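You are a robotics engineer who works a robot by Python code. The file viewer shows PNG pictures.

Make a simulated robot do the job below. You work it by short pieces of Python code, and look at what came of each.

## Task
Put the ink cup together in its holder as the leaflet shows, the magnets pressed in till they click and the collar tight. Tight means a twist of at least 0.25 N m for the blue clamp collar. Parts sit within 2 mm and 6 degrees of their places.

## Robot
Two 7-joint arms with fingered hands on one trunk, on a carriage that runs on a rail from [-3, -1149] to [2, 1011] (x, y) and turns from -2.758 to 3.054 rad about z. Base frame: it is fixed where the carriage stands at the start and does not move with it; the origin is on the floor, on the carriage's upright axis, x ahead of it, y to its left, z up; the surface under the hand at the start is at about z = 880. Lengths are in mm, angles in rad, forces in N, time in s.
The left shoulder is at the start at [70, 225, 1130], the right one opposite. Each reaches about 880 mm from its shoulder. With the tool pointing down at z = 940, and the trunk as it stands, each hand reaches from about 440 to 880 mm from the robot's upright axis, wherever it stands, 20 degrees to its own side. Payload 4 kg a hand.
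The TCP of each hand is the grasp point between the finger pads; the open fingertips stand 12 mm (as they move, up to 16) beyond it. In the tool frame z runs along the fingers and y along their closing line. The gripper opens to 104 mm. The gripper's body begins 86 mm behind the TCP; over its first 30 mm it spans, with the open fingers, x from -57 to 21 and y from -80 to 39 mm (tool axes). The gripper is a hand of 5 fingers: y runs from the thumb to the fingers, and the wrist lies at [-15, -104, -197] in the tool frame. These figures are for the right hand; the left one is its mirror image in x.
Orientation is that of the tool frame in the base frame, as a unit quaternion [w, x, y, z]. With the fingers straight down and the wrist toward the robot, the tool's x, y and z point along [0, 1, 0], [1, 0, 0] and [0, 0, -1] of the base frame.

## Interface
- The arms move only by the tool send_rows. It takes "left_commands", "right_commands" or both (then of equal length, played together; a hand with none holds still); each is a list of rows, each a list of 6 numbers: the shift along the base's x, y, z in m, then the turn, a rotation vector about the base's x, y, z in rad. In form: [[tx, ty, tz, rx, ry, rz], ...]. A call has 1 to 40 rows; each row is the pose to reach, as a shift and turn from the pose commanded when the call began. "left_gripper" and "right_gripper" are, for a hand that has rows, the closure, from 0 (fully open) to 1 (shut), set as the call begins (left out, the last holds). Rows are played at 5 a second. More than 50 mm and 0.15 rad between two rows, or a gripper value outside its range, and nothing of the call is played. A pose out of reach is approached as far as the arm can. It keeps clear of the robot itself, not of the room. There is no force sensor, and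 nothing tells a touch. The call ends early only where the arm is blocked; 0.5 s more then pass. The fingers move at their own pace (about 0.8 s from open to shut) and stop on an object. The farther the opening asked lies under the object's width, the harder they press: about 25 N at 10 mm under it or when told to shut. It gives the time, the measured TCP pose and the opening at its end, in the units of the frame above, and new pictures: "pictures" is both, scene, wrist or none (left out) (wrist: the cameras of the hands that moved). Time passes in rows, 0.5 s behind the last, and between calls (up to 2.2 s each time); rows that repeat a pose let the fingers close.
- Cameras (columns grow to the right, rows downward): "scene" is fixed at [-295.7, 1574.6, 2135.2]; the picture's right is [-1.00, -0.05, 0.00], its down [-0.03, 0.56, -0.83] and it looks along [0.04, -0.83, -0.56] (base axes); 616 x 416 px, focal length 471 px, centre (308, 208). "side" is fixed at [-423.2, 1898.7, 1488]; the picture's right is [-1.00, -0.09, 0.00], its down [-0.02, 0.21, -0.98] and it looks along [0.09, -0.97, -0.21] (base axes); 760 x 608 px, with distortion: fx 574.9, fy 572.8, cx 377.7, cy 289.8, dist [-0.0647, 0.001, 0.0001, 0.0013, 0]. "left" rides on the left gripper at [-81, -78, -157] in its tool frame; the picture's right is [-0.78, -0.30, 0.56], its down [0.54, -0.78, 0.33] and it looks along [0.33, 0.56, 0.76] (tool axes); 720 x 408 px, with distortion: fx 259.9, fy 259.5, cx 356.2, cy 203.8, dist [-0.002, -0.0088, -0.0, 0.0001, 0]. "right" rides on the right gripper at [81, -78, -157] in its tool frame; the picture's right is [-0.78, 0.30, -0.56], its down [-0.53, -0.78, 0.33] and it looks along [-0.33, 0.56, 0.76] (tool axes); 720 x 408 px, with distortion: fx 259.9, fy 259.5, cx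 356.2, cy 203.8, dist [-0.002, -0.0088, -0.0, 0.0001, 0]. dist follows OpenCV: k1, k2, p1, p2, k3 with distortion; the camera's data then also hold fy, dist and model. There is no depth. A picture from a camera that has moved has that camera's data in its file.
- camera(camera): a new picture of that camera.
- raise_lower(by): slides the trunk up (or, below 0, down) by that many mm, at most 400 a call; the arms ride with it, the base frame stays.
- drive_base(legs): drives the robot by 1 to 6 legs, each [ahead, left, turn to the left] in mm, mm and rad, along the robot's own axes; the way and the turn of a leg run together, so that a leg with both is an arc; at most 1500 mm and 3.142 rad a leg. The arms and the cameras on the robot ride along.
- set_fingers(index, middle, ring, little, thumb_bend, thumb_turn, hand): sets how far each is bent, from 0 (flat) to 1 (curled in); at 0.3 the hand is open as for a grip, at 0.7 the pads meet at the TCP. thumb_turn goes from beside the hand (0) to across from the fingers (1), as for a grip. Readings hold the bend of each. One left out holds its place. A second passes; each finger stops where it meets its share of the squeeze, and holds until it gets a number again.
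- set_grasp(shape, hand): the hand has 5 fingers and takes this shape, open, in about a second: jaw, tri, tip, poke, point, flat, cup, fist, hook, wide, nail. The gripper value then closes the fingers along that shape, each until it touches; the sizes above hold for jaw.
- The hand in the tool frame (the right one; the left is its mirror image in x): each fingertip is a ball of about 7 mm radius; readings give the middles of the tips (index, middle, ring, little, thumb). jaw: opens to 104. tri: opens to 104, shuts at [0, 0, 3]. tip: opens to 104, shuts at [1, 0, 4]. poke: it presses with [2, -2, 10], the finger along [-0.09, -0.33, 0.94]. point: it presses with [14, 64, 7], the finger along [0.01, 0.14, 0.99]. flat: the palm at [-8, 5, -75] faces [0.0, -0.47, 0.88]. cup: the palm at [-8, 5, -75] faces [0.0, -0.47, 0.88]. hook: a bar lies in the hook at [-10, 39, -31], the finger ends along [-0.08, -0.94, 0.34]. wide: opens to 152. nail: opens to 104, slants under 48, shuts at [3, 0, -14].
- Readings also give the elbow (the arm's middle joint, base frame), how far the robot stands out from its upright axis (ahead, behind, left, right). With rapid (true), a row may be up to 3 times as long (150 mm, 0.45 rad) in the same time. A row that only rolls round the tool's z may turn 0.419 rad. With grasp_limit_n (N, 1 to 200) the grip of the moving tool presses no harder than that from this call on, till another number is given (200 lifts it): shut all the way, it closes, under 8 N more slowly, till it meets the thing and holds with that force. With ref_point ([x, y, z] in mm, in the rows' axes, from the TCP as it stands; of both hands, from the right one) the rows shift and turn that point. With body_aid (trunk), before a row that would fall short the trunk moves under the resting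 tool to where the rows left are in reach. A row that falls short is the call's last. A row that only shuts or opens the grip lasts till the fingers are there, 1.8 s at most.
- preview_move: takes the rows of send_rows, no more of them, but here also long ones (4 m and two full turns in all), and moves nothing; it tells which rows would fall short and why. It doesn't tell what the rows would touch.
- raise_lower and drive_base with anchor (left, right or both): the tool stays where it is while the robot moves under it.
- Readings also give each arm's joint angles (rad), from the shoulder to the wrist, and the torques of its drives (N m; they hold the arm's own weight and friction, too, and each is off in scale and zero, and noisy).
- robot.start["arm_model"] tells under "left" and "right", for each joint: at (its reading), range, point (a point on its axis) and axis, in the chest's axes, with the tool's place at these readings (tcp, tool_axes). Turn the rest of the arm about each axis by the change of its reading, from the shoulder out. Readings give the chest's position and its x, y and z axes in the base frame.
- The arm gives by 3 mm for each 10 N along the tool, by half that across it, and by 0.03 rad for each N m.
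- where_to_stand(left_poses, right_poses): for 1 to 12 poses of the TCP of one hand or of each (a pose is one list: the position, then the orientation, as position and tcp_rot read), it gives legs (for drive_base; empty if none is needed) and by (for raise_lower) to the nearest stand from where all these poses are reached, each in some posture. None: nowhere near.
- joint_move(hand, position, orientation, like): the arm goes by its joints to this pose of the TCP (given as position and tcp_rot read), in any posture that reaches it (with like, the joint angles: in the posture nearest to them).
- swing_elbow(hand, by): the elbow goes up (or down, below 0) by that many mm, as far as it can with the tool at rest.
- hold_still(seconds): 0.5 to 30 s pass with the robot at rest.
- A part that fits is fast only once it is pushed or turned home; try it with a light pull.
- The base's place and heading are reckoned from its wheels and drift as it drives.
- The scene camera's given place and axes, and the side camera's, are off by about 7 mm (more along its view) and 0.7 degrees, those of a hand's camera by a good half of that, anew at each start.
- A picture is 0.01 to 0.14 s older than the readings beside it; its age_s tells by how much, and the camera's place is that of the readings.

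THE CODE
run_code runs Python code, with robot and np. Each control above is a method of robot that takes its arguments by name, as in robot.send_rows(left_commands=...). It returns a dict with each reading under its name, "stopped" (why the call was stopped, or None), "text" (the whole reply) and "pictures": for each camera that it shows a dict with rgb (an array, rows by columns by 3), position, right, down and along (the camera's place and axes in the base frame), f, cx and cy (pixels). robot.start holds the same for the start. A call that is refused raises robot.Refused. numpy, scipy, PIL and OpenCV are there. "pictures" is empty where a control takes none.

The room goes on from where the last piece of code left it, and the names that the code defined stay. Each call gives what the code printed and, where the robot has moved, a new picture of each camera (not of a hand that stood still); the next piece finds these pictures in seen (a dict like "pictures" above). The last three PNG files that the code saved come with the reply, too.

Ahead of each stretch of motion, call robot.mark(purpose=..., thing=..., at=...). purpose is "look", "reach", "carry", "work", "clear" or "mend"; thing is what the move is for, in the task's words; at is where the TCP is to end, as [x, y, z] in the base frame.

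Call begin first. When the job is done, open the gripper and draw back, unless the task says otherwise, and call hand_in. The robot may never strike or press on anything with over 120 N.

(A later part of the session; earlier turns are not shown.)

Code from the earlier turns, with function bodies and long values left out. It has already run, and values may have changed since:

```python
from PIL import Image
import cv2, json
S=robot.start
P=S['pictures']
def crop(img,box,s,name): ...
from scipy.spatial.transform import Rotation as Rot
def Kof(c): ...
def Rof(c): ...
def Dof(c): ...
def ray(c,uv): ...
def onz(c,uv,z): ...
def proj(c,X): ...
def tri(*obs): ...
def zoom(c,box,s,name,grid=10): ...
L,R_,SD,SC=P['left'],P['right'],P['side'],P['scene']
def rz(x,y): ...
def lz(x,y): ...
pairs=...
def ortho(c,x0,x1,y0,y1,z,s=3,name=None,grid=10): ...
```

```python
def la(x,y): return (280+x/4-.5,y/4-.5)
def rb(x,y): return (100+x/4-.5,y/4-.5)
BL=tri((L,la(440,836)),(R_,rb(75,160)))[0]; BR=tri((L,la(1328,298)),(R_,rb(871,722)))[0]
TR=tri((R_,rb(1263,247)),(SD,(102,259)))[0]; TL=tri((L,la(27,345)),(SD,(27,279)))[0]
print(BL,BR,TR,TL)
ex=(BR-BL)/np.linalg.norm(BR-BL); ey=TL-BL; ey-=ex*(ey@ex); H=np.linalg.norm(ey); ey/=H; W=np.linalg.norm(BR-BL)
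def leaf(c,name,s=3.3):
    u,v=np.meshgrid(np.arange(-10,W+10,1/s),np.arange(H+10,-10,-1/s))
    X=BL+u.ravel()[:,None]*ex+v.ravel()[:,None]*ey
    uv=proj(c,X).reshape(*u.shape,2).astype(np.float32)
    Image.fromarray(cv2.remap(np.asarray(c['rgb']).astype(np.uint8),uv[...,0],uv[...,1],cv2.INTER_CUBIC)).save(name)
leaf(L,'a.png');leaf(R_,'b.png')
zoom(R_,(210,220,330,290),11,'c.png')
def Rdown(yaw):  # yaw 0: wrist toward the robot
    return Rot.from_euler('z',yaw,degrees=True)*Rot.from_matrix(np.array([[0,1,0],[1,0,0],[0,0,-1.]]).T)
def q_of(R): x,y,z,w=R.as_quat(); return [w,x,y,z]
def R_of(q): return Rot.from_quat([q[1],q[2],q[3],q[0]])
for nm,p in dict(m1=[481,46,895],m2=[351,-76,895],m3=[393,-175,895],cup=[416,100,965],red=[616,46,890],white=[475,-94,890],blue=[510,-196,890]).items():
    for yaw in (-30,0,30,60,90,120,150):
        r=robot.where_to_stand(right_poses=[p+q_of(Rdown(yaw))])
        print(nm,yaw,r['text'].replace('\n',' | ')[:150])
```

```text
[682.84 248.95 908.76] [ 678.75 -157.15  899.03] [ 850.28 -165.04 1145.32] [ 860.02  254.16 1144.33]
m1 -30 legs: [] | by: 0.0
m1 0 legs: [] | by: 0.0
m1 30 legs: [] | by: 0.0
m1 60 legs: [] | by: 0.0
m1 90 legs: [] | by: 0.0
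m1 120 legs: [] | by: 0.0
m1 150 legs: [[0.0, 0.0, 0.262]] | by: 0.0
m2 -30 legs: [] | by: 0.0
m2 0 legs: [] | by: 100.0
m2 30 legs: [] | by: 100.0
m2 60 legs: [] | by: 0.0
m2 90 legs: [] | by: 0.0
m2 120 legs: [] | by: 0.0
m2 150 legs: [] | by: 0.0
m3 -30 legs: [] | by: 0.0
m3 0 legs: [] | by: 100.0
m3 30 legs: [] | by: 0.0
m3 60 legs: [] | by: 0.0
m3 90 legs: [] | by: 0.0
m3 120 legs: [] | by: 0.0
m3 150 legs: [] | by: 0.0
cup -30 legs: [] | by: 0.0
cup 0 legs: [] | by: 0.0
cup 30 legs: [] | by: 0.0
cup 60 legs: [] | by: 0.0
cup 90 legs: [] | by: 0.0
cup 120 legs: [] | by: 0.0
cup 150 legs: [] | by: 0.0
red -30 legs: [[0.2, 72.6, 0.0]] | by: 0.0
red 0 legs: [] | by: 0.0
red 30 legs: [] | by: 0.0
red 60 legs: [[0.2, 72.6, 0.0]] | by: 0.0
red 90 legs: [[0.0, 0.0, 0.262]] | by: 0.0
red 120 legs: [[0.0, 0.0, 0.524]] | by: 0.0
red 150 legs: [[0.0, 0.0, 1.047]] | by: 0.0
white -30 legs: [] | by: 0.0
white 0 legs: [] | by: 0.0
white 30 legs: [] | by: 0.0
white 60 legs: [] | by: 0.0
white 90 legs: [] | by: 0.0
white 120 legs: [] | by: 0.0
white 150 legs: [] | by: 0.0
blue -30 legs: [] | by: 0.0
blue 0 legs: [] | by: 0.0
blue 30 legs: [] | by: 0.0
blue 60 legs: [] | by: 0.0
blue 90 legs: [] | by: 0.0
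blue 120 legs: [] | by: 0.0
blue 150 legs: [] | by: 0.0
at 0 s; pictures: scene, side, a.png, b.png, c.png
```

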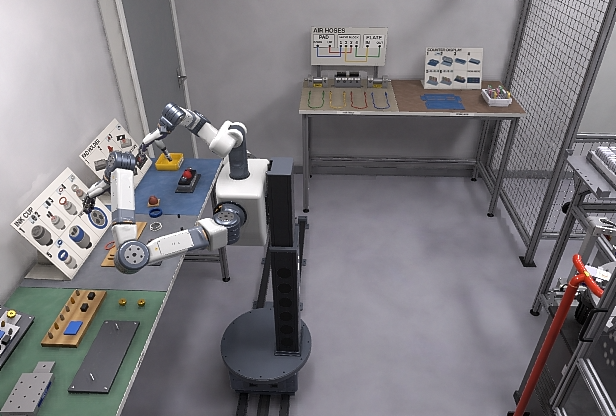

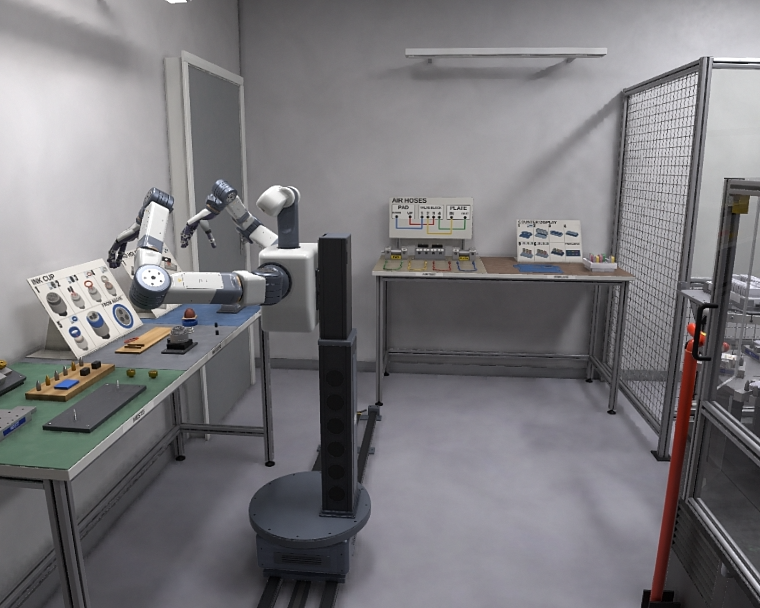

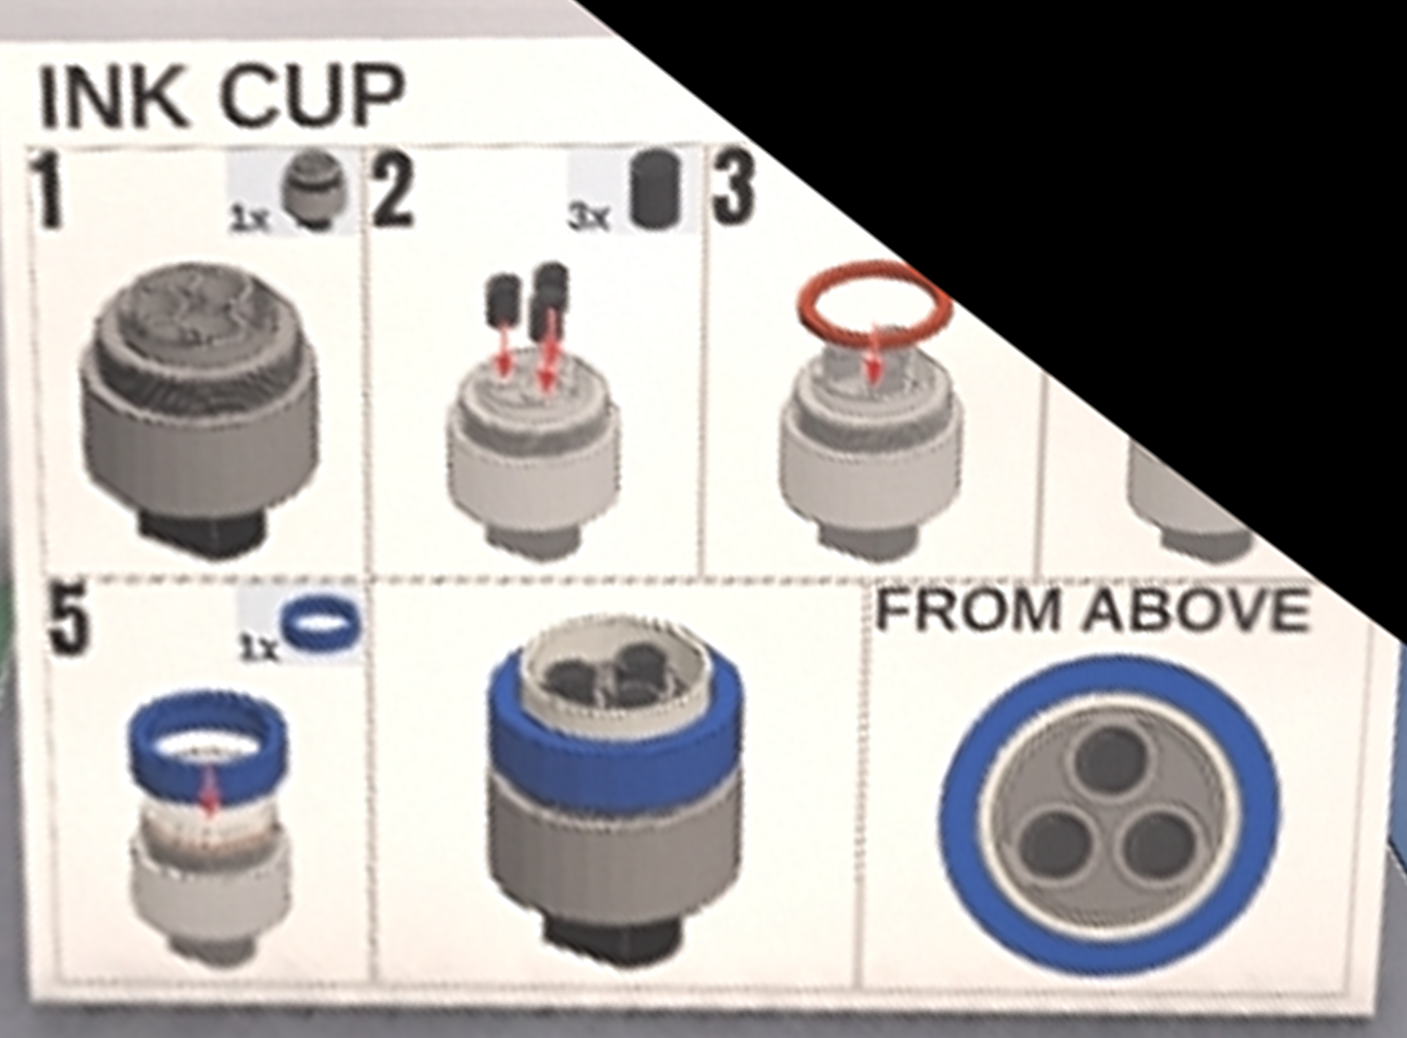

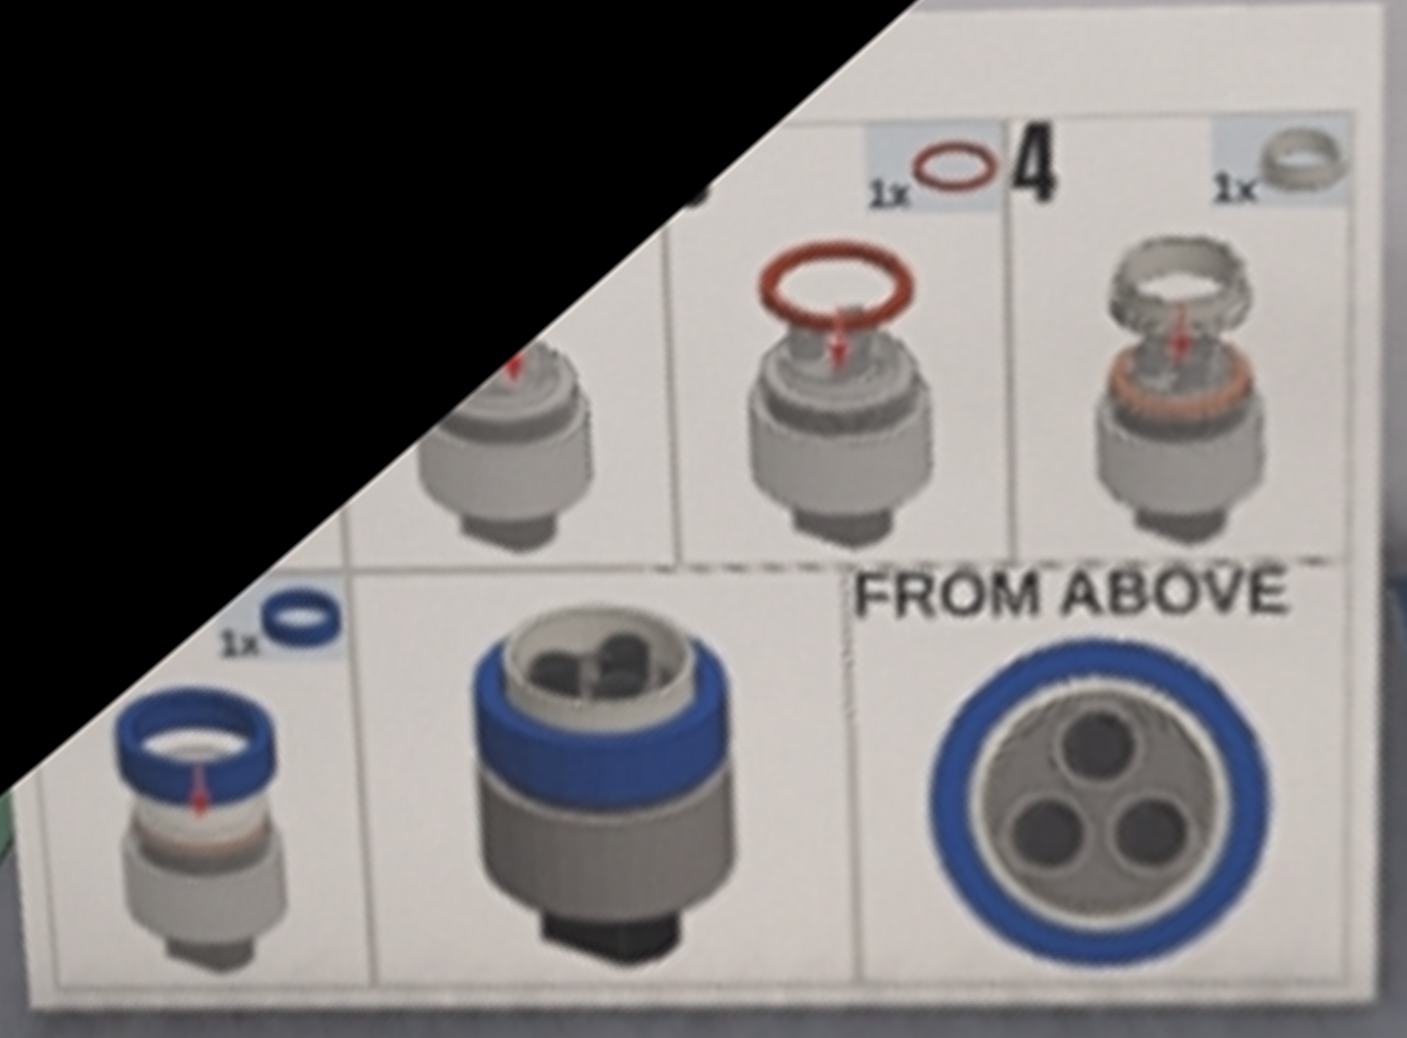

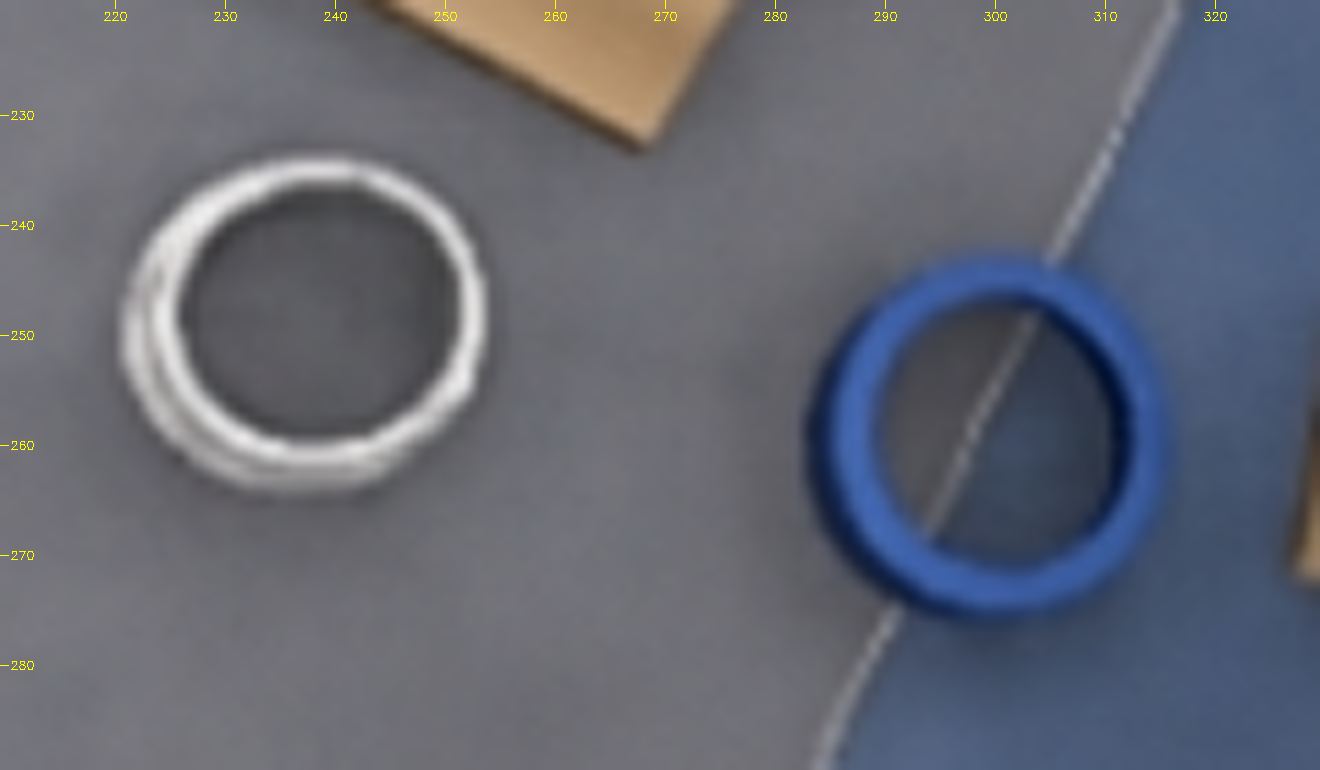

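```python
state={'r':S}
cmd={'right':(np.array(S['right_position'],float),R_of(S['right_tcp_rot'])),'left':(np.array(S['left_position'],float),R_of(S['left_tcp_rot']))}
def row(hand,p,R):
    p0,R0=cmd[hand]; return list((np.array(p,float)-p0)/1000)+list((R*R0.inv()).as_rotvec())
def prev(ways,hand='right'):
    rows=[row(hand,p,R if isinstance(R,Rot) else Rdown(R)) for p,R in ways]
    r=robot.preview_move(**{hand+'_commands':rows}); return r
r=prev([([481,46,960],60),([481,46,895],60),([450,70,1010],60),([411,91,965],60)]); print(r)
for yaw in (0,30,60,90):
  for nm,p in dict(m2=[351,-76,895],m3=[393,-175,895],red=[616,46,890],white=[475,-94,890],blue=[510,-196,890]).items():
    r=prev([([p[0],p[1],1000],yaw),(p,yaw),([p[0],p[1],1010],yaw),([416,100,1010],yaw),([416,100,960],yaw)]); print(yaw,nm,r['text'][:330].replace('\n',' | '))
```

```text
{'stopped': None, 'text': 'every row is in reach\nright fingertips at the last pose, as now bent (base frame): [[434.0, 144.0, 962.0], [449.0, 136.0, 962.0], [464.0, 128.0, 966.0], [476.0, 118.0, 985.0], [381.0, 39.0, 964.0]]', 'every row is in reach': '', 'right fingertips at the last pose, as now bent (base frame)': [[434.0, 144.0, 962.0], [449.0, 136.0, 962.0], [464.0, 128.0, 966.0], [476.0, 118.0, 985.0], [381.0, 39.0, 964.0]], 'pictures': {}}
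0 m2 right hand would fall short: row 1, 2, 3 (row 1: joint 4 at its end (1 is at the shoulder); short by 28.0 mm and 0.0 rad; another posture of the arm reaches the last pose; with body_aid the robot looks for a place from which the rows are in reach) | right fingertips at the last pose, as now bent (base frame): [[473.0, 105.0, 957.0
0 m3 right hand would fall short: row 1, 2, 3 (row 1: joint 4 at its end (1 is at the shoulder); short by 22.0 mm and 0.0 rad; another posture of the arm reaches the last pose; with body_aid the robot looks for a place from which the rows are in reach) | right fingertips at the last pose, as now bent (base frame): [[473.0, 105.0, 957.0
0 red every row is in reach | right fingertips at the last pose, as now bent (base frame): [[473.0, 105.0, 957.0], [474.0, 88.0, 957.0], [474.0, 71.0, 961.0], [472.0, 56.0, 980.0], [356.0, 100.0, 959.0]]
0 white every row is in reach | right fingertips at the last pose, as now bent (base frame): [[473.0, 105.0, 957.0], [474.0, 88.0, 957.0], [474.0, 71.0, 961.0], [472.0, 56.0, 980.0], [356.0, 100.0, 959.0]]
0 blue every row is in reach | right fingertips at the last pose, as now bent (base frame): [[473.0, 105.0, 957.0], [474.0, 88.0, 957.0], [474.0, 71.0, 961.0], [472.0, 56.0, 980.0], [356.0, 100.0, 959.0]]
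30 m2 right hand would fall short: row 1, 2, 3 (row 1: joint 4 at its end (1 is at the shoulder); short by 36.0 mm and 0.07 rad; another posture of the arm reaches the last pose; with body_aid the robot looks for a place from which the rows are in reach) | right fingertips at the last pose, as now bent (base frame): [[462.0, 134.0, 957.
30 m3 right hand would fall short: row 2, 3 (row 2: joint 4 at its end (1 is at the shoulder); short by 58.0 mm and 0.0 rad; another posture of the arm reaches the last pose; with body_aid the robot looks for a place from which the rows are in reach) | right fingertips at the last pose, as now bent (base frame): [[462.0, 134.0, 957.0], 
30 red every row is in reach | right fingertips at the last pose, as now bent (base frame): [[462.0, 134.0, 957.0], [472.0, 119.0, 956.0], [480.0, 105.0, 961.0], [486.0, 91.0, 980.0], [364.0, 70.0, 959.0]]
30 white every row is in reach | right fingertips at the last pose, as now bent (base frame): [[462.0, 134.0, 957.0], [472.0, 119.0, 956.0], [480.0, 105.0, 961.0], [486.0, 91.0, 980.0], [364.0, 70.0, 959.0]]
30 blue every row is in reach | right fingertips at the last pose, as now bent (base frame): [[462.0, 134.0, 957.0], [472.0, 119.0, 956.0], [480.0, 105.0, 961.0], [486.0, 91.0, 980.0], [364.0, 70.0, 959.0]]
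60 m2 every row is in reach | right fingertips at the last pose, as now bent (base frame): [[439.0, 153.0, 957.0], [454.0, 145.0, 957.0], [469.0, 137.0, 961.0], [481.0, 127.0, 980.0], [386.0, 48.0, 959.0]]
60 m3 right hand would fall short: row 1, 2, 3 (row 1: joint 7 at its end (1 is at the shoulder); short by 9.0 mm and 0.052 rad; another posture of the arm reaches the last pose; with body_aid the robot looks for a place from which the rows are in reach) | right fingertips at the last pose, as now bent (base frame): [[439.0, 153.0, 957.
60 red right hand would fall short: row 1, 2, 3 (row 1: joint 7 at its end (1 is at the shoulder); short by 24.0 mm and 0.07 rad; another posture of the arm reaches the last pose; with body_aid the robot looks for a place from which the rows are in reach) | right fingertips at the last pose, as now bent (base frame): [[439.0, 153.0, 957.
60 white every row is in reach | right fingertips at the last pose, as now bent (base frame): [[439.0, 153.0, 957.0], [454.0, 145.0, 957.0], [469.0, 137.0, 961.0], [481.0, 127.0, 980.0], [386.0, 48.0, 959.0]]
60 blue right hand would fall short: row 1, 2, 3, 4 (row 1: joint 7 at its end (1 is at the shoulder); short by 43.0 mm and 0.209 rad; another posture of the arm reaches the last pose; with body_aid the robot looks for a place from which the rows are in reach) | right fingertips at the last pose, as now bent (base frame): [[439.0, 153.0, 
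90 m2 right hand would fall short: row 1, 2, 3, 4, 5 (row 1: joint 7 at its end (1 is at the shoulder); short by 33.0 mm and 0.227 rad; another posture of the arm reaches the last pose; with body_aid the robot looks for a place from which the rows are in reach) | right fingertips at the last pose, as now bent (base frame): [[409.0, 157.
90 m3 right hand would fall short: row 1, 2, 3, 4, 5 (row 1: joint 7 at its end (1 is at the shoulder); short by 62.0 mm and 0.489 rad; another posture of the arm reaches the last pose; with body_aid the robot looks for a place from which the rows are in reach) | right fingertips at the last pose, as now bent (base frame): [[409.0, 157.
90 red right hand would fall short: row 1, 2, 3, 4, 5 (row 1: joint 7 at its end (1 is at the shoulder); short by 117.0 mm and 0.559 rad; another posture of the arm reaches the last pose; with body_aid the robot looks for a place from which the rows are in reach) | right fingertips at the last pose, as now bent (base frame): [[409.0, 157
90 white right hand would fall short: row 1, 2, 3, 4, 5 (row 1: joint 7 at its end (1 is at the shoulder); short by 66.0 mm and 0.506 rad; another posture of the arm reaches the last pose; with body_aid the robot looks for a place from which the rows are in reach) | right fingertips at the last pose, as now bent (base frame): [[409.0, 157.
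90 blue right hand would fall short: row 1, 2, 3, 4, 5 (row 1: joint 7 at its end (1 is at the shoulder); short by 93.0 mm and 0.663 rad; another posture of the arm reaches the last pose; with body_aid the robot looks for a place from which the rows are in reach) | right fingertips at the last pose, as now bent (base frame): [[409.0, 157.
at 0 s; pictures: scene, side
```

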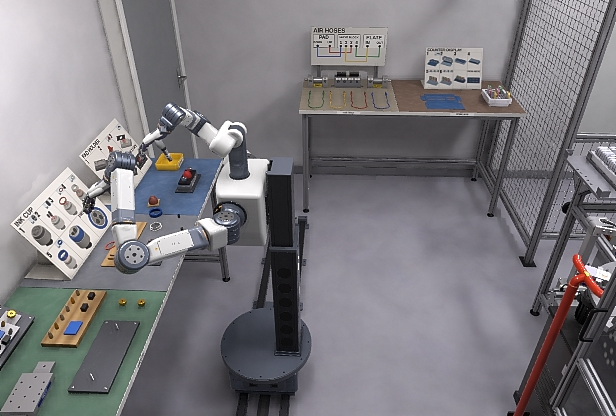

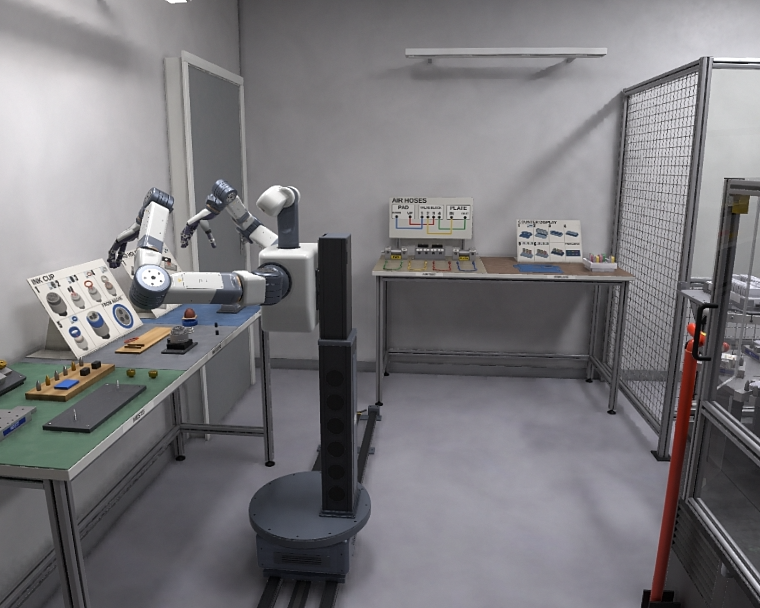

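```python
from scipy.optimize import least_squares
AM=S['arm_model']
def fk(hand,q,full=False):
    m=AM[hand]; R=np.eye(3); t=np.zeros(3); pts=[];axs=[]
    for i in range(7):
        a=np.array(m['axis'][i]); a=a/np.linalg.norm(a); p=np.array(m['point'][i])
        pts.append(R@p+t); axs.append(R@a)
        Ri=Rot.from_rotvec(a*(q[i]-m['at'][i])).as_matrix()
        t=R@(p-Ri@p)+t; R=R@Ri
    P_=R@np.array(m['tcp'])+t; RR=R@np.array(m['tool_axes']).T
    return (P_,RR,np.array(pts),np.array(axs)) if full else (P_,RR)
def ik(hand,p,R,q0,chest,it=60,margin=True):
    rg=np.array(AM[hand]['range']); q=np.array(q0,float); mid=rg.mean(1); half=(rg[:,1]-rg[:,0])/2
    p=np.array(p,float)-chest; R=R.as_matrix()
    for k in range(it):
        P_,RR,pts,axs=fk(hand,q,True)
        e=np.r_[(p-P_)/300,Rot.from_matrix(R@RR.T).as_rotvec()]
        J=np.vstack([np.cross(axs,P_-pts).T/300,axs.T])
        Jp=J.T@np.linalg.inv(J@J.T+1e-4*np.eye(6))
        d=np.minimum(q-rg[:,0],rg[:,1]-q)
        g=-np.sign(q-mid)*np.exp(-d/0.25)*0.25 if k<it-8 else np.zeros(7)
        dq=Jp@e+(np.eye(7)-Jp@J)@g
        dq*=min(1,0.3/max(1e-9,np.abs(dq).max())); q=np.clip(q+dq,rg[:,0],rg[:,1])
    d=np.minimum(q-rg[:,0],rg[:,1]-q)
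    return q,np.linalg.norm(e)*300,d.min(),int(d.argmin())+1,pts[3]+chest
q0=S['right_joint angles']
T=dict(m1=[481,46,895],m2=[351,-76,895],m3=[393,-175,895],cup=[416,100,965],red=[616,46,890],white=[475,-94,890],blue=[510,-196,890])
for dy,dz in ((0,0),(0,120),(0,220),(150,120),(150,0)):
    print('dy,dz',dy,dz)
    for nm,p in T.items():
        s=''
        for yaw in (-90,-60,-30,0,30,60,90,120):
            q,e,m,j,el=ik('right',p,Rdown(yaw),q0,np.array([0,dy,1130+dz]))
            s+=f' {yaw}:'+(f'{m:.2f}j{j}' if e<2 else '  --  ')
        print(f'{nm:6}',s)
```

```text
dy,dz 0 0
m1      -90:0.18j2 -60:0.26j2 -30:0.40j2 0:0.55j4 30:0.51j4 60:0.41j7 90:  --   120:  --  
m2      -90:0.41j6 -60:0.26j4 -30:0.07j4 0:  --   30:  --   60:0.02j4 90:  --   120:  --  
m3      -90:0.35j4 -60:0.17j4 -30:0.01j4 0:  --   30:0.00j4 60:  --   90:  --   120:  --  
cup     -90:0.06j2 -60:0.12j2 -30:0.23j2 0:0.41j2 30:0.44j4 60:0.48j4 90:  --   120:  --  
red     -90:  --   -60:0.21j2 -30:0.40j2 0:0.58j2 30:0.71j2 60:  --   90:  --   120:  --  
white   -90:0.34j6 -60:0.40j6 -30:0.38j4 0:0.28j4 30:0.30j4 60:0.07j7 90:  --   120:  --  
blue    -90:0.32j6 -60:0.38j6 -30:0.37j4 0:0.32j4 30:0.41j4 60:  --   90:  --   120:  --  
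dy,dz 0 120
m1      -90:0.17j2 -60:0.25j2 -30:0.39j2 0:0.44j5 30:0.34j5 60:0.51j7 90:  --   120:  --  
m2      -90:0.38j6 -60:0.36j6 -30:0.21j4 0:0.10j4 30:0.04j5 60:0.17j4 90:  --   120:  --  
m3      -90:0.35j6 -60:0.29j4 -30:0.15j4 0:0.04j5 30:0.15j4 60:0.16j7 90:  --   120:  --  
cup     -90:0.05j2 -60:0.10j2 -30:0.20j2 0:0.37j2 30:0.47j4 60:0.52j4 90:  --   120:  --  
red     -90:  --   -60:0.18j2 -30:0.37j2 0:0.52j5 30:0.62j5 60:  --   90:  --   120:  --  
white   -90:0.35j6 -60:0.39j6 -30:0.47j6 0:0.25j5 30:0.32j5 60:0.31j7 90:  --   120:  --  
blue    -90:0.36j6 -60:0.41j6 -30:0.38j5 0:0.25j5 30:0.53j4 60:  --   90:  --   120:  --  
dy,dz 0 220
m1      -90:0.15j2 -60:0.25j2 -30:0.37j2 0:0.27j5 30:0.14j5 60:0.51j5 90:  --   120:  --  
m2      -90:0.34j6 -60:0.31j6 -30:0.28j3 0:  --   30:  --   60:0.20j5 90:0.08j3 120:  --  
m3      -90:0.36j6 -60:0.34j6 -30:0.13j5 0:  --   30:0.07j5 60:0.31j7 90:  --   120:  --  
cup     -90:0.04j2 -60:0.10j2 -30:0.21j2 0:0.36j2 30:0.24j5 60:0.42j5 90:  --   120:  --  
red     -90:  --   -60:0.04j2 -30:0.29j2 0:0.40j5 30:0.49j5 60:  --   90:  --   120:  --  
white   -90:0.36j6 -60:0.41j6 -30:0.33j5 0:0.06j5 30:0.12j5 60:0.40j7 90:  --   120:  --  
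blue    -90:0.40j6 -60:0.49j6 -30:0.22j5 0:0.03j5 30:0.34j5 60:  --   90:  --   120:  --  
dy,dz 150 120
m1      -90:0.35j6 -60:0.39j6 -30:0.48j6 0:0.26j5 30:0.35j5 60:0.25j7 90:  --   120:  --  
m2      -90:0.28j4 -60:0.12j4 -30:0.01j4 0:  --   30:0.06j4 60:  --   90:  --   120:  --  
m3      -90:0.27j6 -60:0.20j4 -30:0.09j5 0:0.12j5 30:0.25j7 60:  --   90:  --   120:  --  
cup     -90:0.36j6 -60:0.40j6 -30:0.33j4 0:0.20j4 30:0.18j4 60:0.29j4 90:  --   120:  --  
red     -90:0.32j6 -60:0.46j6 -30:0.55j5 0:0.43j5 30:0.57j7 60:  --   90:  --   120:  --  
white   -90:0.35j6 -60:0.38j6 -30:0.28j5 0:0.21j5 30:0.44j4 60:  --   90:  --   120:  --  
blue    -90:0.37j6 -60:0.48j5 -30:0.28j5 0:0.41j5 30:  --   60:  --   90:  --   120:  --  
dy,dz 150 0
m1      -90:0.34j6 -60:0.40j6 -30:0.38j4 0:0.28j4 30:0.31j4 60:0.00j7 90:  --   120:  --  
m2      -90:0.15j4 -60:  --   -30:  --   0:  --   30:  --   60:  --   90:  --   120:  --  
m3      -90:0.20j6 -60:0.06j4 -30:  --   0:0.02j4 30:0.05j7 60:  --   90:  --   120:  --  
cup     -90:0.33j6 -60:0.41j6 -30:0.29j4 0:0.16j4 30:0.15j4 60:0.25j4 90:  --   120:  --  
red     -90:0.27j6 -60:0.41j6 -30:0.57j6 0:0.65j5 30:0.48j7 60:  --   90:  --   120:  --  
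white   -90:0.30j6 -60:0.34j6 -30:0.23j4 0:0.21j4 30:0.31j4 60:  --   90:  --   120:  --  
blue    -90:0.27j6 -60:0.36j6 -30:0.38j4 0:0.42j4 30:  --   60:  --   90:  --   120:  --
at 0 s; pictures: none, as the robot has not moved
```

```python
views=[]
def keep(r,tag):
    for k,c in r['pictures'].items():
        if k in('left','right'):
            c=dict(c); c['tag']=tag; c['hand']=k; c['tcp']=np.array(r[k+'_position'],float); c['rot']=R_of(r[k+'_tcp_rot']); c['tips']=np.array(r[k+'_fingertips']); c['width']=r[k+'_gripper_width']; views.append(c)
keep(S,'start')
def show(r,hand='right'):
    state['r']=r
    p=np.array(r[hand+'_position']); R=R_of(r[hand+'_tcp_rot'])
    print('t',r['clock'],'stopped',r['stopped'],'| pos',p,'err',p-cmd[hand][0],'rot err deg',np.degrees((R*cmd[hand][1].inv()).as_rotvec()),'w',r[hand+'_gripper_width'])
    print('  tips',r[hand+'_fingertips'],'bend',r[hand+'_bend']); print('  q',r[hand+'_joint angles'],'tau',r[hand+'_joint torques'],'chest',r['chest position'])
def snap(tag,cam='right'):
    r=robot.camera(camera=cam); 
    rr=dict(state['r']); rr.update(r); keep(rr,tag); return r['pictures'][cam] if cam not in ('left','right') else views[-1]
robot.mark(purpose='reach',thing='first magnet',at=[481,46,900])
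r=robot.raise_lower(by=110,anchor='right'); print(r['text']); show(r)
r=robot.set_grasp(shape='tip',hand='right'); show(r)
r=robot.camera(camera='right'); print(r['text'])
```

```text
clock: 2.2
left_position: [498.7, 203.3, 1297.6]
left_tcp_rot: [-0.001, 0.707, 0.707, 0.0]
left_gripper_width: 103.8
left_shape: jaw
left_bend: [0.3, 0.3, 0.3, 0.3, 0.3, 0.97]
left_fingertips: [[-7.6, 57.9, 3.0], [11.2, 57.9, 3.7], [28.4, 59.9, 0.0], [43.5, 56.8, -19.3], [-0.1, -58.4, 1.5]]
left_joint angles: [1.677, 0.744, -0.831, 1.908, 1.29, -2.012, 0.953]
left_joint torques: [15.33, 0.84, 4.87, -0.09, -0.61, 0.37, 0.07]
left_elbow: [327.1, 444.9, 1282.2]
right_position: [428.3, -143.0, 1202.4]
right_tcp_rot: [0.0, 0.708, 0.707, 0.001]
right_gripper_width: 103.4
right_shape: jaw
right_bend: [0.3, 0.3, 0.3, 0.3, 0.3, 0.97]
right_fingertips: [[5.8, 58.1, 3.5], [-11.0, 58.8, 4.1], [-27.7, 59.3, 0.1], [-43.5, 57.1, -18.7], [-0.3, -58.6, 1.8]]
right_joint angles: [1.73, 0.806, -1.114, 2.295, -1.765, 1.855, -1.756]
right_joint torques: [14.38, -3.01, 6.54, -4.37, -0.66, -0.38, 0.0]
right_elbow: [312.5, -455.9, 1288.8]
trunk travel left (down, up): [-735.0, 205.0]
robot x, y, heading: [-1.5, 1.4, -0.003]
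stands out: [576.0, 228.0, 1231.0, 1370.0]
chest position: [-0.3, -0.5, 1237.5]
chest axes: [[1.0, 0.0, 0.0], [0.0, 1.0, 0.0], [0.0, 0.0, 1.0]]
t 2.2 stopped None | pos [ 428.3 -143.  1202.4] err [-0.1 -0.1 -0.4] rot err deg [-0.    0.   -0.08] w 103.4
  tips [[5.8, 58.1, 3.5], [-11.0, 58.8, 4.1], [-27.7, 59.3, 0.1], [-43.5, 57.1, -18.7], [-0.3, -58.6, 1.8]] bend [0.3, 0.3, 0.3, 0.3, 0.3, 0.97]
  q [1.73, 0.806, -1.114, 2.295, -1.765, 1.855, -1.756] tau [14.38, -3.01, 6.54, -4.37, -0.66, -0.38, 0.0] chest [-0.3, -0.5, 1237.5]
t 3.1 stopped None | pos [ 428.1 -143.  1202.8] err [-0.3 -0.1  0. ] rot err deg [-0.    0.   -0.08] w 103.3
  tips [[-0.3, 57.8, 2.5], [-8.5, -3.9, -43.5], [-24.9, -7.6, -50.6], [-36.9, -10.9, -57.9], [-0.3, -58.6, 1.8]] bend [0.3, 0.9, 0.92, 0.93, 0.3, 0.97]
  q [1.73, 0.805, -1.114, 2.295, -1.765, 1.855, -1.756] tau [14.23, -3.0, 6.22, -4.11, -0.66, -0.44, -0.03] chest [-0.4, -0.5, 1237.5]
taken
at 3 s; pictures: scene, left, side
```

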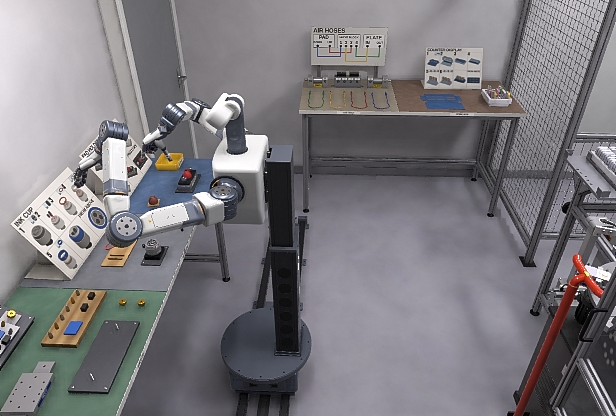

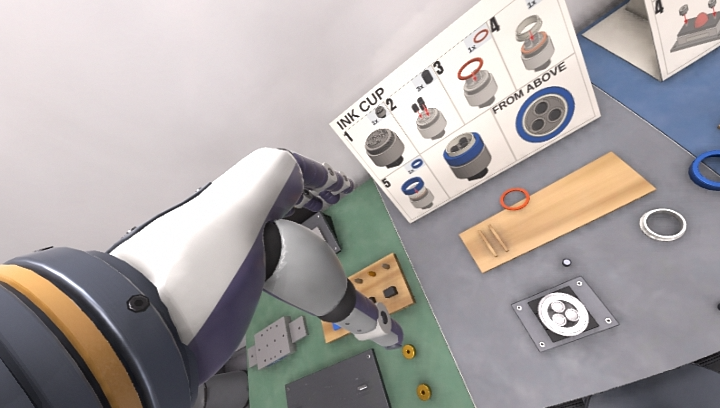

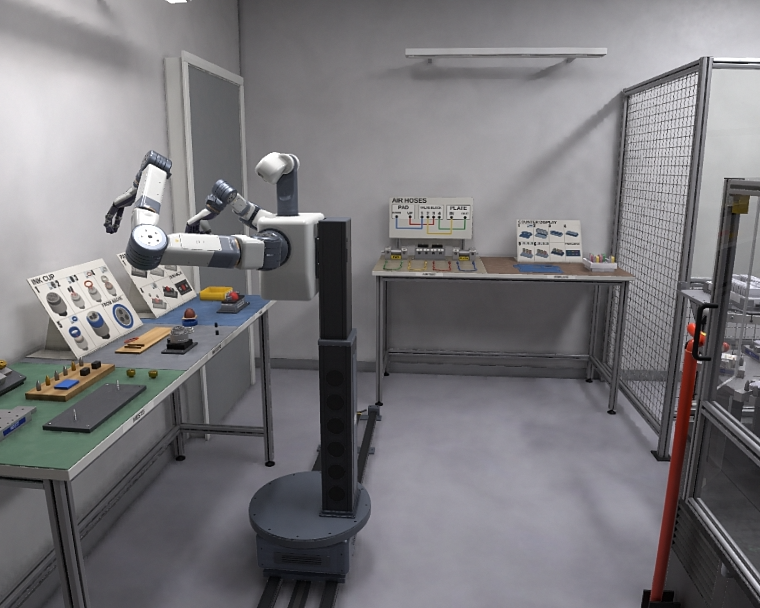

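```python
from scipy.spatial.transform import Slerp
from scipy.interpolate import PchipInterpolator
keep(dict(state['r'],pictures={'right':r['pictures']['right'],'left':seen['left']}),'raised')
def plan(ways,hand='right',v=42,w=0.13,ease=True,nmin=1):
    p0,R0=cmd[hand]; Ps=[p0]; Rs=[R0]
    for p,R in ways: Ps.append(np.array(p,float)); Rs.append(R if isinstance(R,Rot) else Rdown(R))
    d=[max(np.linalg.norm(Ps[i+1]-Ps[i])/v,(Rs[i+1]*Rs[i].inv()).magnitude()/w,1e-3) for i in range(len(ways))]
    t=np.r_[0,np.cumsum(d)]
    f=PchipInterpolator(t,np.array(Ps)) if len(ways)>1 else (lambda s:Ps[0]+np.outer(np.atleast_1d(s)/t[-1],Ps[1]-Ps[0]))
    sl=Slerp(t,Rot.concatenate(Rs))
    n=max(nmin,int(np.ceil(t[-1]))+(1 if ease and t[-1]>2 else 0))
    while True:
        wts=np.ones(n)
        if ease and n>=4: wts[0]=0.6; wts[-1]=0.45
        s=np.minimum(np.cumsum(wts)/wts.sum()*t[-1],t[-1])
        PP=np.array(f(s)); RR=sl(s)
        dp=np.linalg.norm(np.diff(np.vstack([p0,PP]),axis=0),axis=1).max()
        dr=max([(RR[0]*R0.inv()).magnitude()]+[(RR[i+1]*RR[i].inv()).magnitude() for i in range(n-1)])
        if dp<49 and dr<max(0.148,w*1.1): break
        n+=1
    return [row(hand,PP[i],RR[i]) for i in range(n)],Ps[-1],Rs[-1]
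log=[]
def go(ways,grip=None,tag=None,hand='right',v=42,w=0.13,limit=None,ease=True,nmin=1,check=True,quiet=False):
    rows,p,R=plan(ways,hand,v,w,ease,nmin)
    if check:
        pr=robot.preview_move(**{hand+'_commands':rows})
        if 'every row is in reach' not in pr['text']: raise RuntimeError(pr['text'])
    kw={hand+'_commands':rows}
    if grip is not None: kw[hand+'_gripper']=float(grip)
    if limit is not None: kw['grasp_limit_n']=limit
    r=robot.send_rows(pictures='wrist' if tag else 'none',**kw)
    cmd[hand]=(p,R); state['r']=r; log.append((tag,p,R,{k:v for k,v in r.items() if k not in('pictures','text')}))
    if tag: keep(r,tag)
    if not quiet: show(r,hand)
    if r['stopped']: print('STOPPED',r['text'])
    return r
def save(c,name): Image.fromarray(np.asarray(c['rgb']).astype(np.uint8)).resize((1440,816),Image.BICUBIC).save(name)
r=go([([462,-10,1055],12)],grip=0.5,tag='w1'); save(views[-1],'a.png')
r=go([([480,45,955],45)],grip=0.74,tag='w2'); save(views[-1],'b.png')
print({k:v for k,v in views[-1].items() if k!='rgb'})
```

```text
t 4.8 stopped None | pos [ 462.3  -11.5 1054.9] err [ 0.3 -1.5 -0.1] rot err deg [-0.07 -0.09  0.02] w 50.9
  tips [[-0.1, 33.4, 3.6], [-9.0, -4.1, -46.8], [-25.1, -6.4, -54.9], [-36.0, -7.8, -61.8], [-0.1, -34.9, 3.0]] bend [0.5, 0.93, 0.95, 0.96, 0.52, 1.0]
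  q [1.515, 0.49, -1.473, 2.178, -2.213, 1.585, -1.7] tau [16.44, -1.45, 8.37, -0.25, -0.76, -0.46, 0.03] chest [1.1, 0.8, 1239.8]
t 6.5 stopped None | pos [480.7  45.9 955.2] err [0.7 0.9 0.2] rot err deg [-0.15 -0.06 -0.03] w 24.4
  tips [[-0.3, 19.2, 4.3], [-9.0, -4.1, -46.8], [-25.1, -6.4, -54.9], [-37.0, -8.1, -61.9], [-0.3, -20.7, 3.6]] bend [0.59, 0.93, 0.95, 0.96, 0.6, 1.0]
  q [1.37, 0.454, -1.623, 1.957, -2.276, 1.052, -2.271] tau [17.34, -1.49, 9.11, 1.87, -0.52, -0.9, 0.07] chest [1.1, 0.6, 1239.8]
{'position': array([ 366. ,   49.9, 1110.3]), 'right': array([ 0.76, -0.34,  0.56]), 'down': array([-0.17, -0.93, -0.33]), 'along': array([ 0.63,  0.16, -0.76]), 'f': 259.9, 'cx': 356.2, 'cy': 203.8, 'fy': 259.5, 'dist': array([-0.  , -0.01, -0.  ,  0.  ,  0.  ]), 'model': 'radial', 'age_s': 0.041, 'tag': 'w2', 'hand': 'right', 'tcp': array([480.7,  45.9, 955.2]), 'rot': Rotation.from_matrix(array([[-0.71,  0.71,  0.  ],
                            [ 0.71,  0.71, -0.  ],
                            [-0.  , -0.  , -1.  ]])), 'tips': array([[ -0.3,  19.2,   4.3],
       [ -9. ,  -4.1, -46.8],
       [-25.1,  -6.4, -54.9],
       [-37. ,  -8.1, -61.9],
       [ -0.3, -20.7,   3.6]]), 'width': 24.4}
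at 6 s; pictures: scene, right, side, a.png, b.png
```

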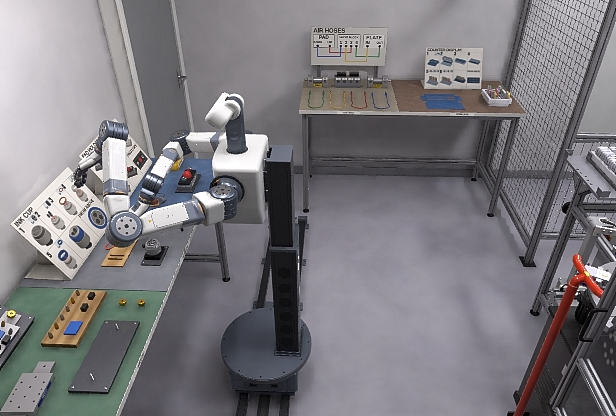

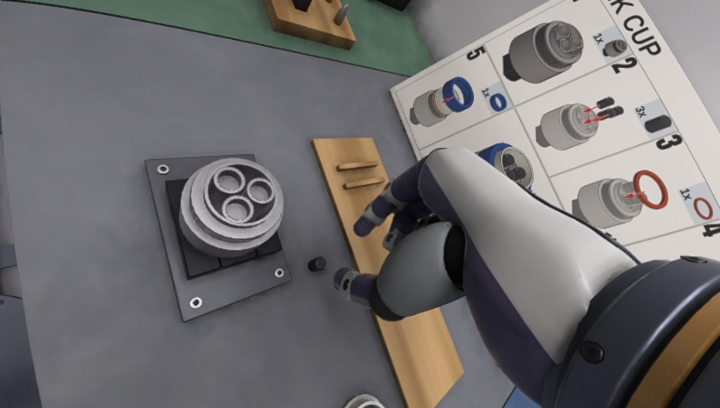

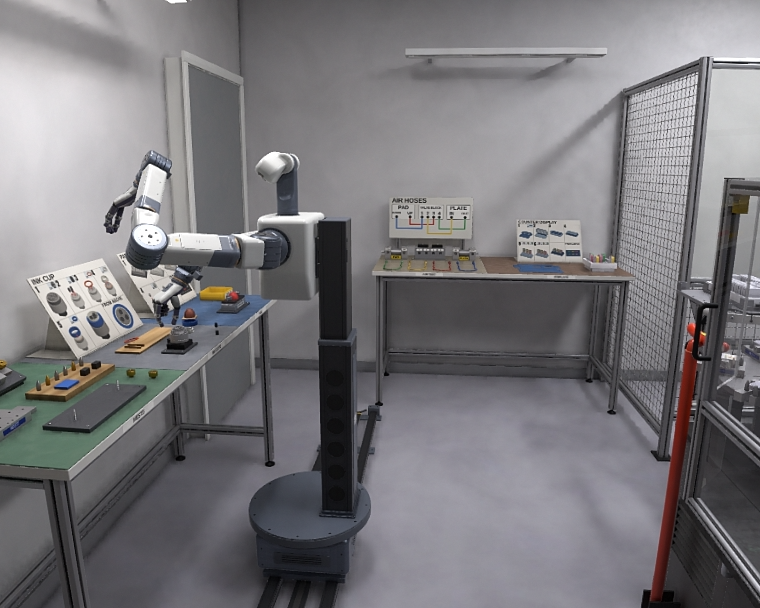

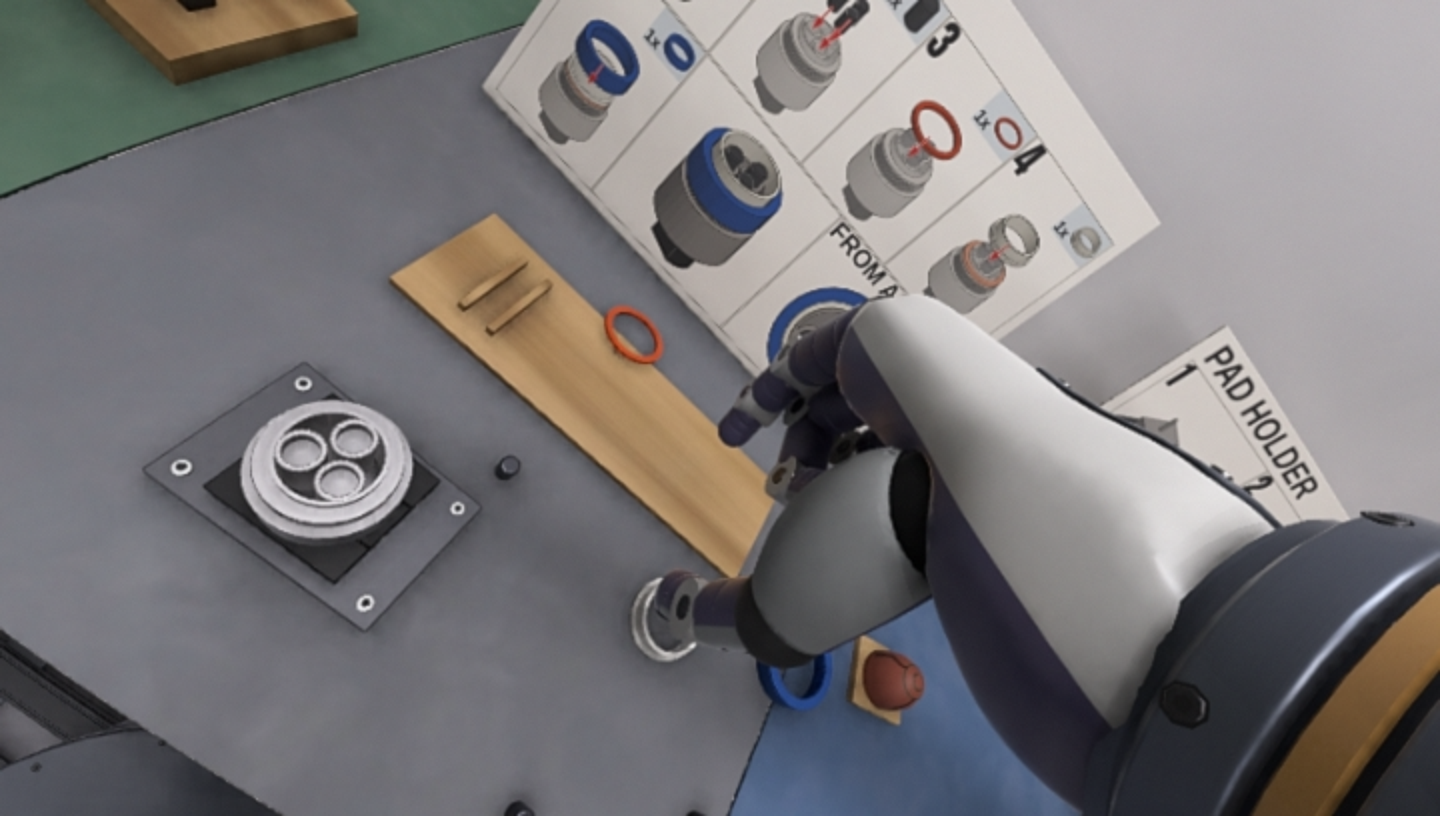

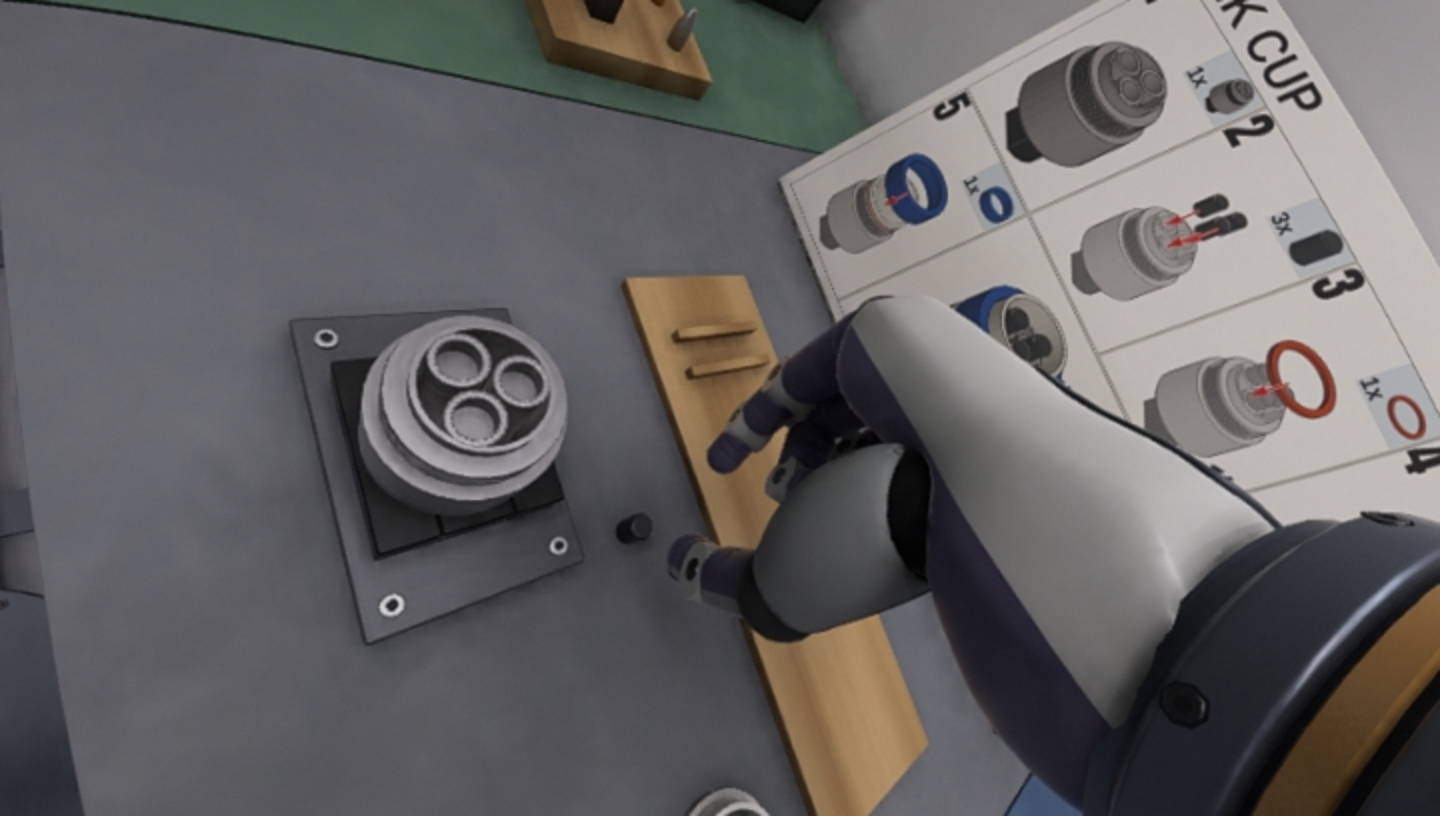

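```python
np.set_printoptions(precision=2,suppress=True,linewidth=170)
print(seen['right']['position'],views[-1]['position'],Rot.from_matrix(Rof(seen['right'])@Rof(views[-1]).T).as_rotvec()*57.3)
for v in views:
    Rt=v['rot'].as_matrix()
    print(v['tag'],v['hand'],Rt.T@(v['position']-v['tcp']),np.round(Rof(v)@Rt,4).tolist())
def circfit(c,X,r0,r1,s=8,iters=3,polar=False):
    # centre of rotational symmetry in plane z, over the annulus r0..r1
    g=np.asarray(c['rgb']).astype(np.float32).mean(2)
    from scipy.ndimage import map_coordinates,spline_filter
    gs=spline_filter(g,3)
    rr=np.arange(r0,r1,0.2); th=np.linspace(0,2*np.pi,72,endpoint=False)
    def samp(d):
        Pp=np.stack([X[0]+d[0]+np.outer(rr,np.cos(th)),X[1]+d[1]+np.outer(rr,np.sin(th)),np.full((len(rr),72),X[2])],-1).reshape(-1,3)
        uv=proj(c,Pp); return map_coordinates(gs,[uv[:,1],uv[:,0]],order=3,prefilter=False,mode='nearest').reshape(len(rr),72)
    def f(d):
        I=samp(d); I=I-I.mean(0); I=I/(I.std(0)+3); return (I-I.mean(1,keepdims=True)).ravel()
    best=min([(np.sum(f([a,b])**2),a,b) for a in np.arange(-3,3.1,1) for b in np.arange(-3,3.1,1)])
    o=least_squares(f,np.array(best[1:],float),diff_step=None,x_scale=1,jac='3-point')
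    Xn=np.array([X[0]+o.x[0],X[1]+o.x[1],X[2]]); return Xn,proj(c,Xn)[0],o.cost/len(o.fun)*2
w1=[v for v in views if v['tag']=='w1'][0]; w2=views[-1]; s0=[v for v in views if v['tag']=='start' and v['hand']=='right'][0]; s1=[v for v in views if v['tag']=='raised' and v['hand']=='right'][0]
l0=[v for v in views if v['tag']=='start' and v['hand']=='left'][0]; l1=[v for v in views if v['tag']=='raised' and v['hand']=='left'][0]
h=lambda x,y:(x/2-.5,y/2-.5)
man={'w1':dict(scr1=h(303,383),scr2=h(458,508),scr3=h(365,602),scr4=h(181,467),sockA=h(355,438),sockB=h(340,481),sockC=h(301,450),mag1=h(510,464)),
'w2':dict(scr2=h(559,545),scr3=h(392,604),scr4=h(326,338),sockA=h(522,381),sockB=h(476,418),sockC=h(459,360),mag1=h(641,526))}
for k in man['w2']: print(k,*tri((w1,man['w1'][k]),(w2,man['w2'][k]),(s0,pairs[k][1])))
zoom(w2,(170,150,300,270),10,'a.png'); zoom(w2,(295,205,405,315),10,'b.png'); zoom(w1,(110,190,270,290),8,'c.png');
```

```text
[ 366.    49.9 1110.3] [ 366.    49.9 1110.3] [0. 0. 0.]
start right [  82.02  -77.88 -158.39] [[-0.7746, 0.2962, -0.5588], [-0.5353, -0.7777, 0.3297], [-0.3369, 0.5545, 0.7609]]
start left [ -81.98  -77.62 -157.91] [[-0.7769, -0.2957, 0.5559], [0.5344, -0.7765, 0.3338], [0.3329, 0.5564, 0.7613]]
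raised right [  82.01  -77.89 -158.39] [[-0.7742, 0.2968, -0.559], [-0.5361, -0.777, 0.3299], [-0.3364, 0.5551, 0.7607]]
raised left [ -81.68  -76.92 -156.91] [[-0.7766, -0.2959, 0.5562], [0.5346, -0.7766, 0.3333], [0.3333, 0.5561, 0.7613]]
w1 right [  81.93  -78.93 -157.83] [[-0.7762, 0.2975, -0.5558], [-0.5348, -0.7776, 0.3307], [-0.3338, 0.5539, 0.7627]]
w2 right [  83.49  -78.49 -155.23] [[-0.7759, 0.2933, -0.5586], [-0.5347, -0.7756, 0.3355], [-0.3348, 0.5589, 0.7586]]
scr2 [446.95  52.75 887.04] [0.7, 0.7, 1.3]
scr3 [385.    52.67 890.81] [0.5, 1.2, 1.7]
scr4 [384.53 152.49 893.32] [0.6, 1.2, 1.8]
sockA [426.67 104.3  953.78] [0.8, 0.6, 1.1]
sockB [410.34  94.58 954.23] [1.0, 0.9, 1.5]
sockC [410.69 113.92 952.26] [0.8, 0.9, 1.3]
mag1 [483.66  48.68 892.06] [0.3, 0.6, 0.9]
at 6 s; pictures: a.png, b.png, c.png
```

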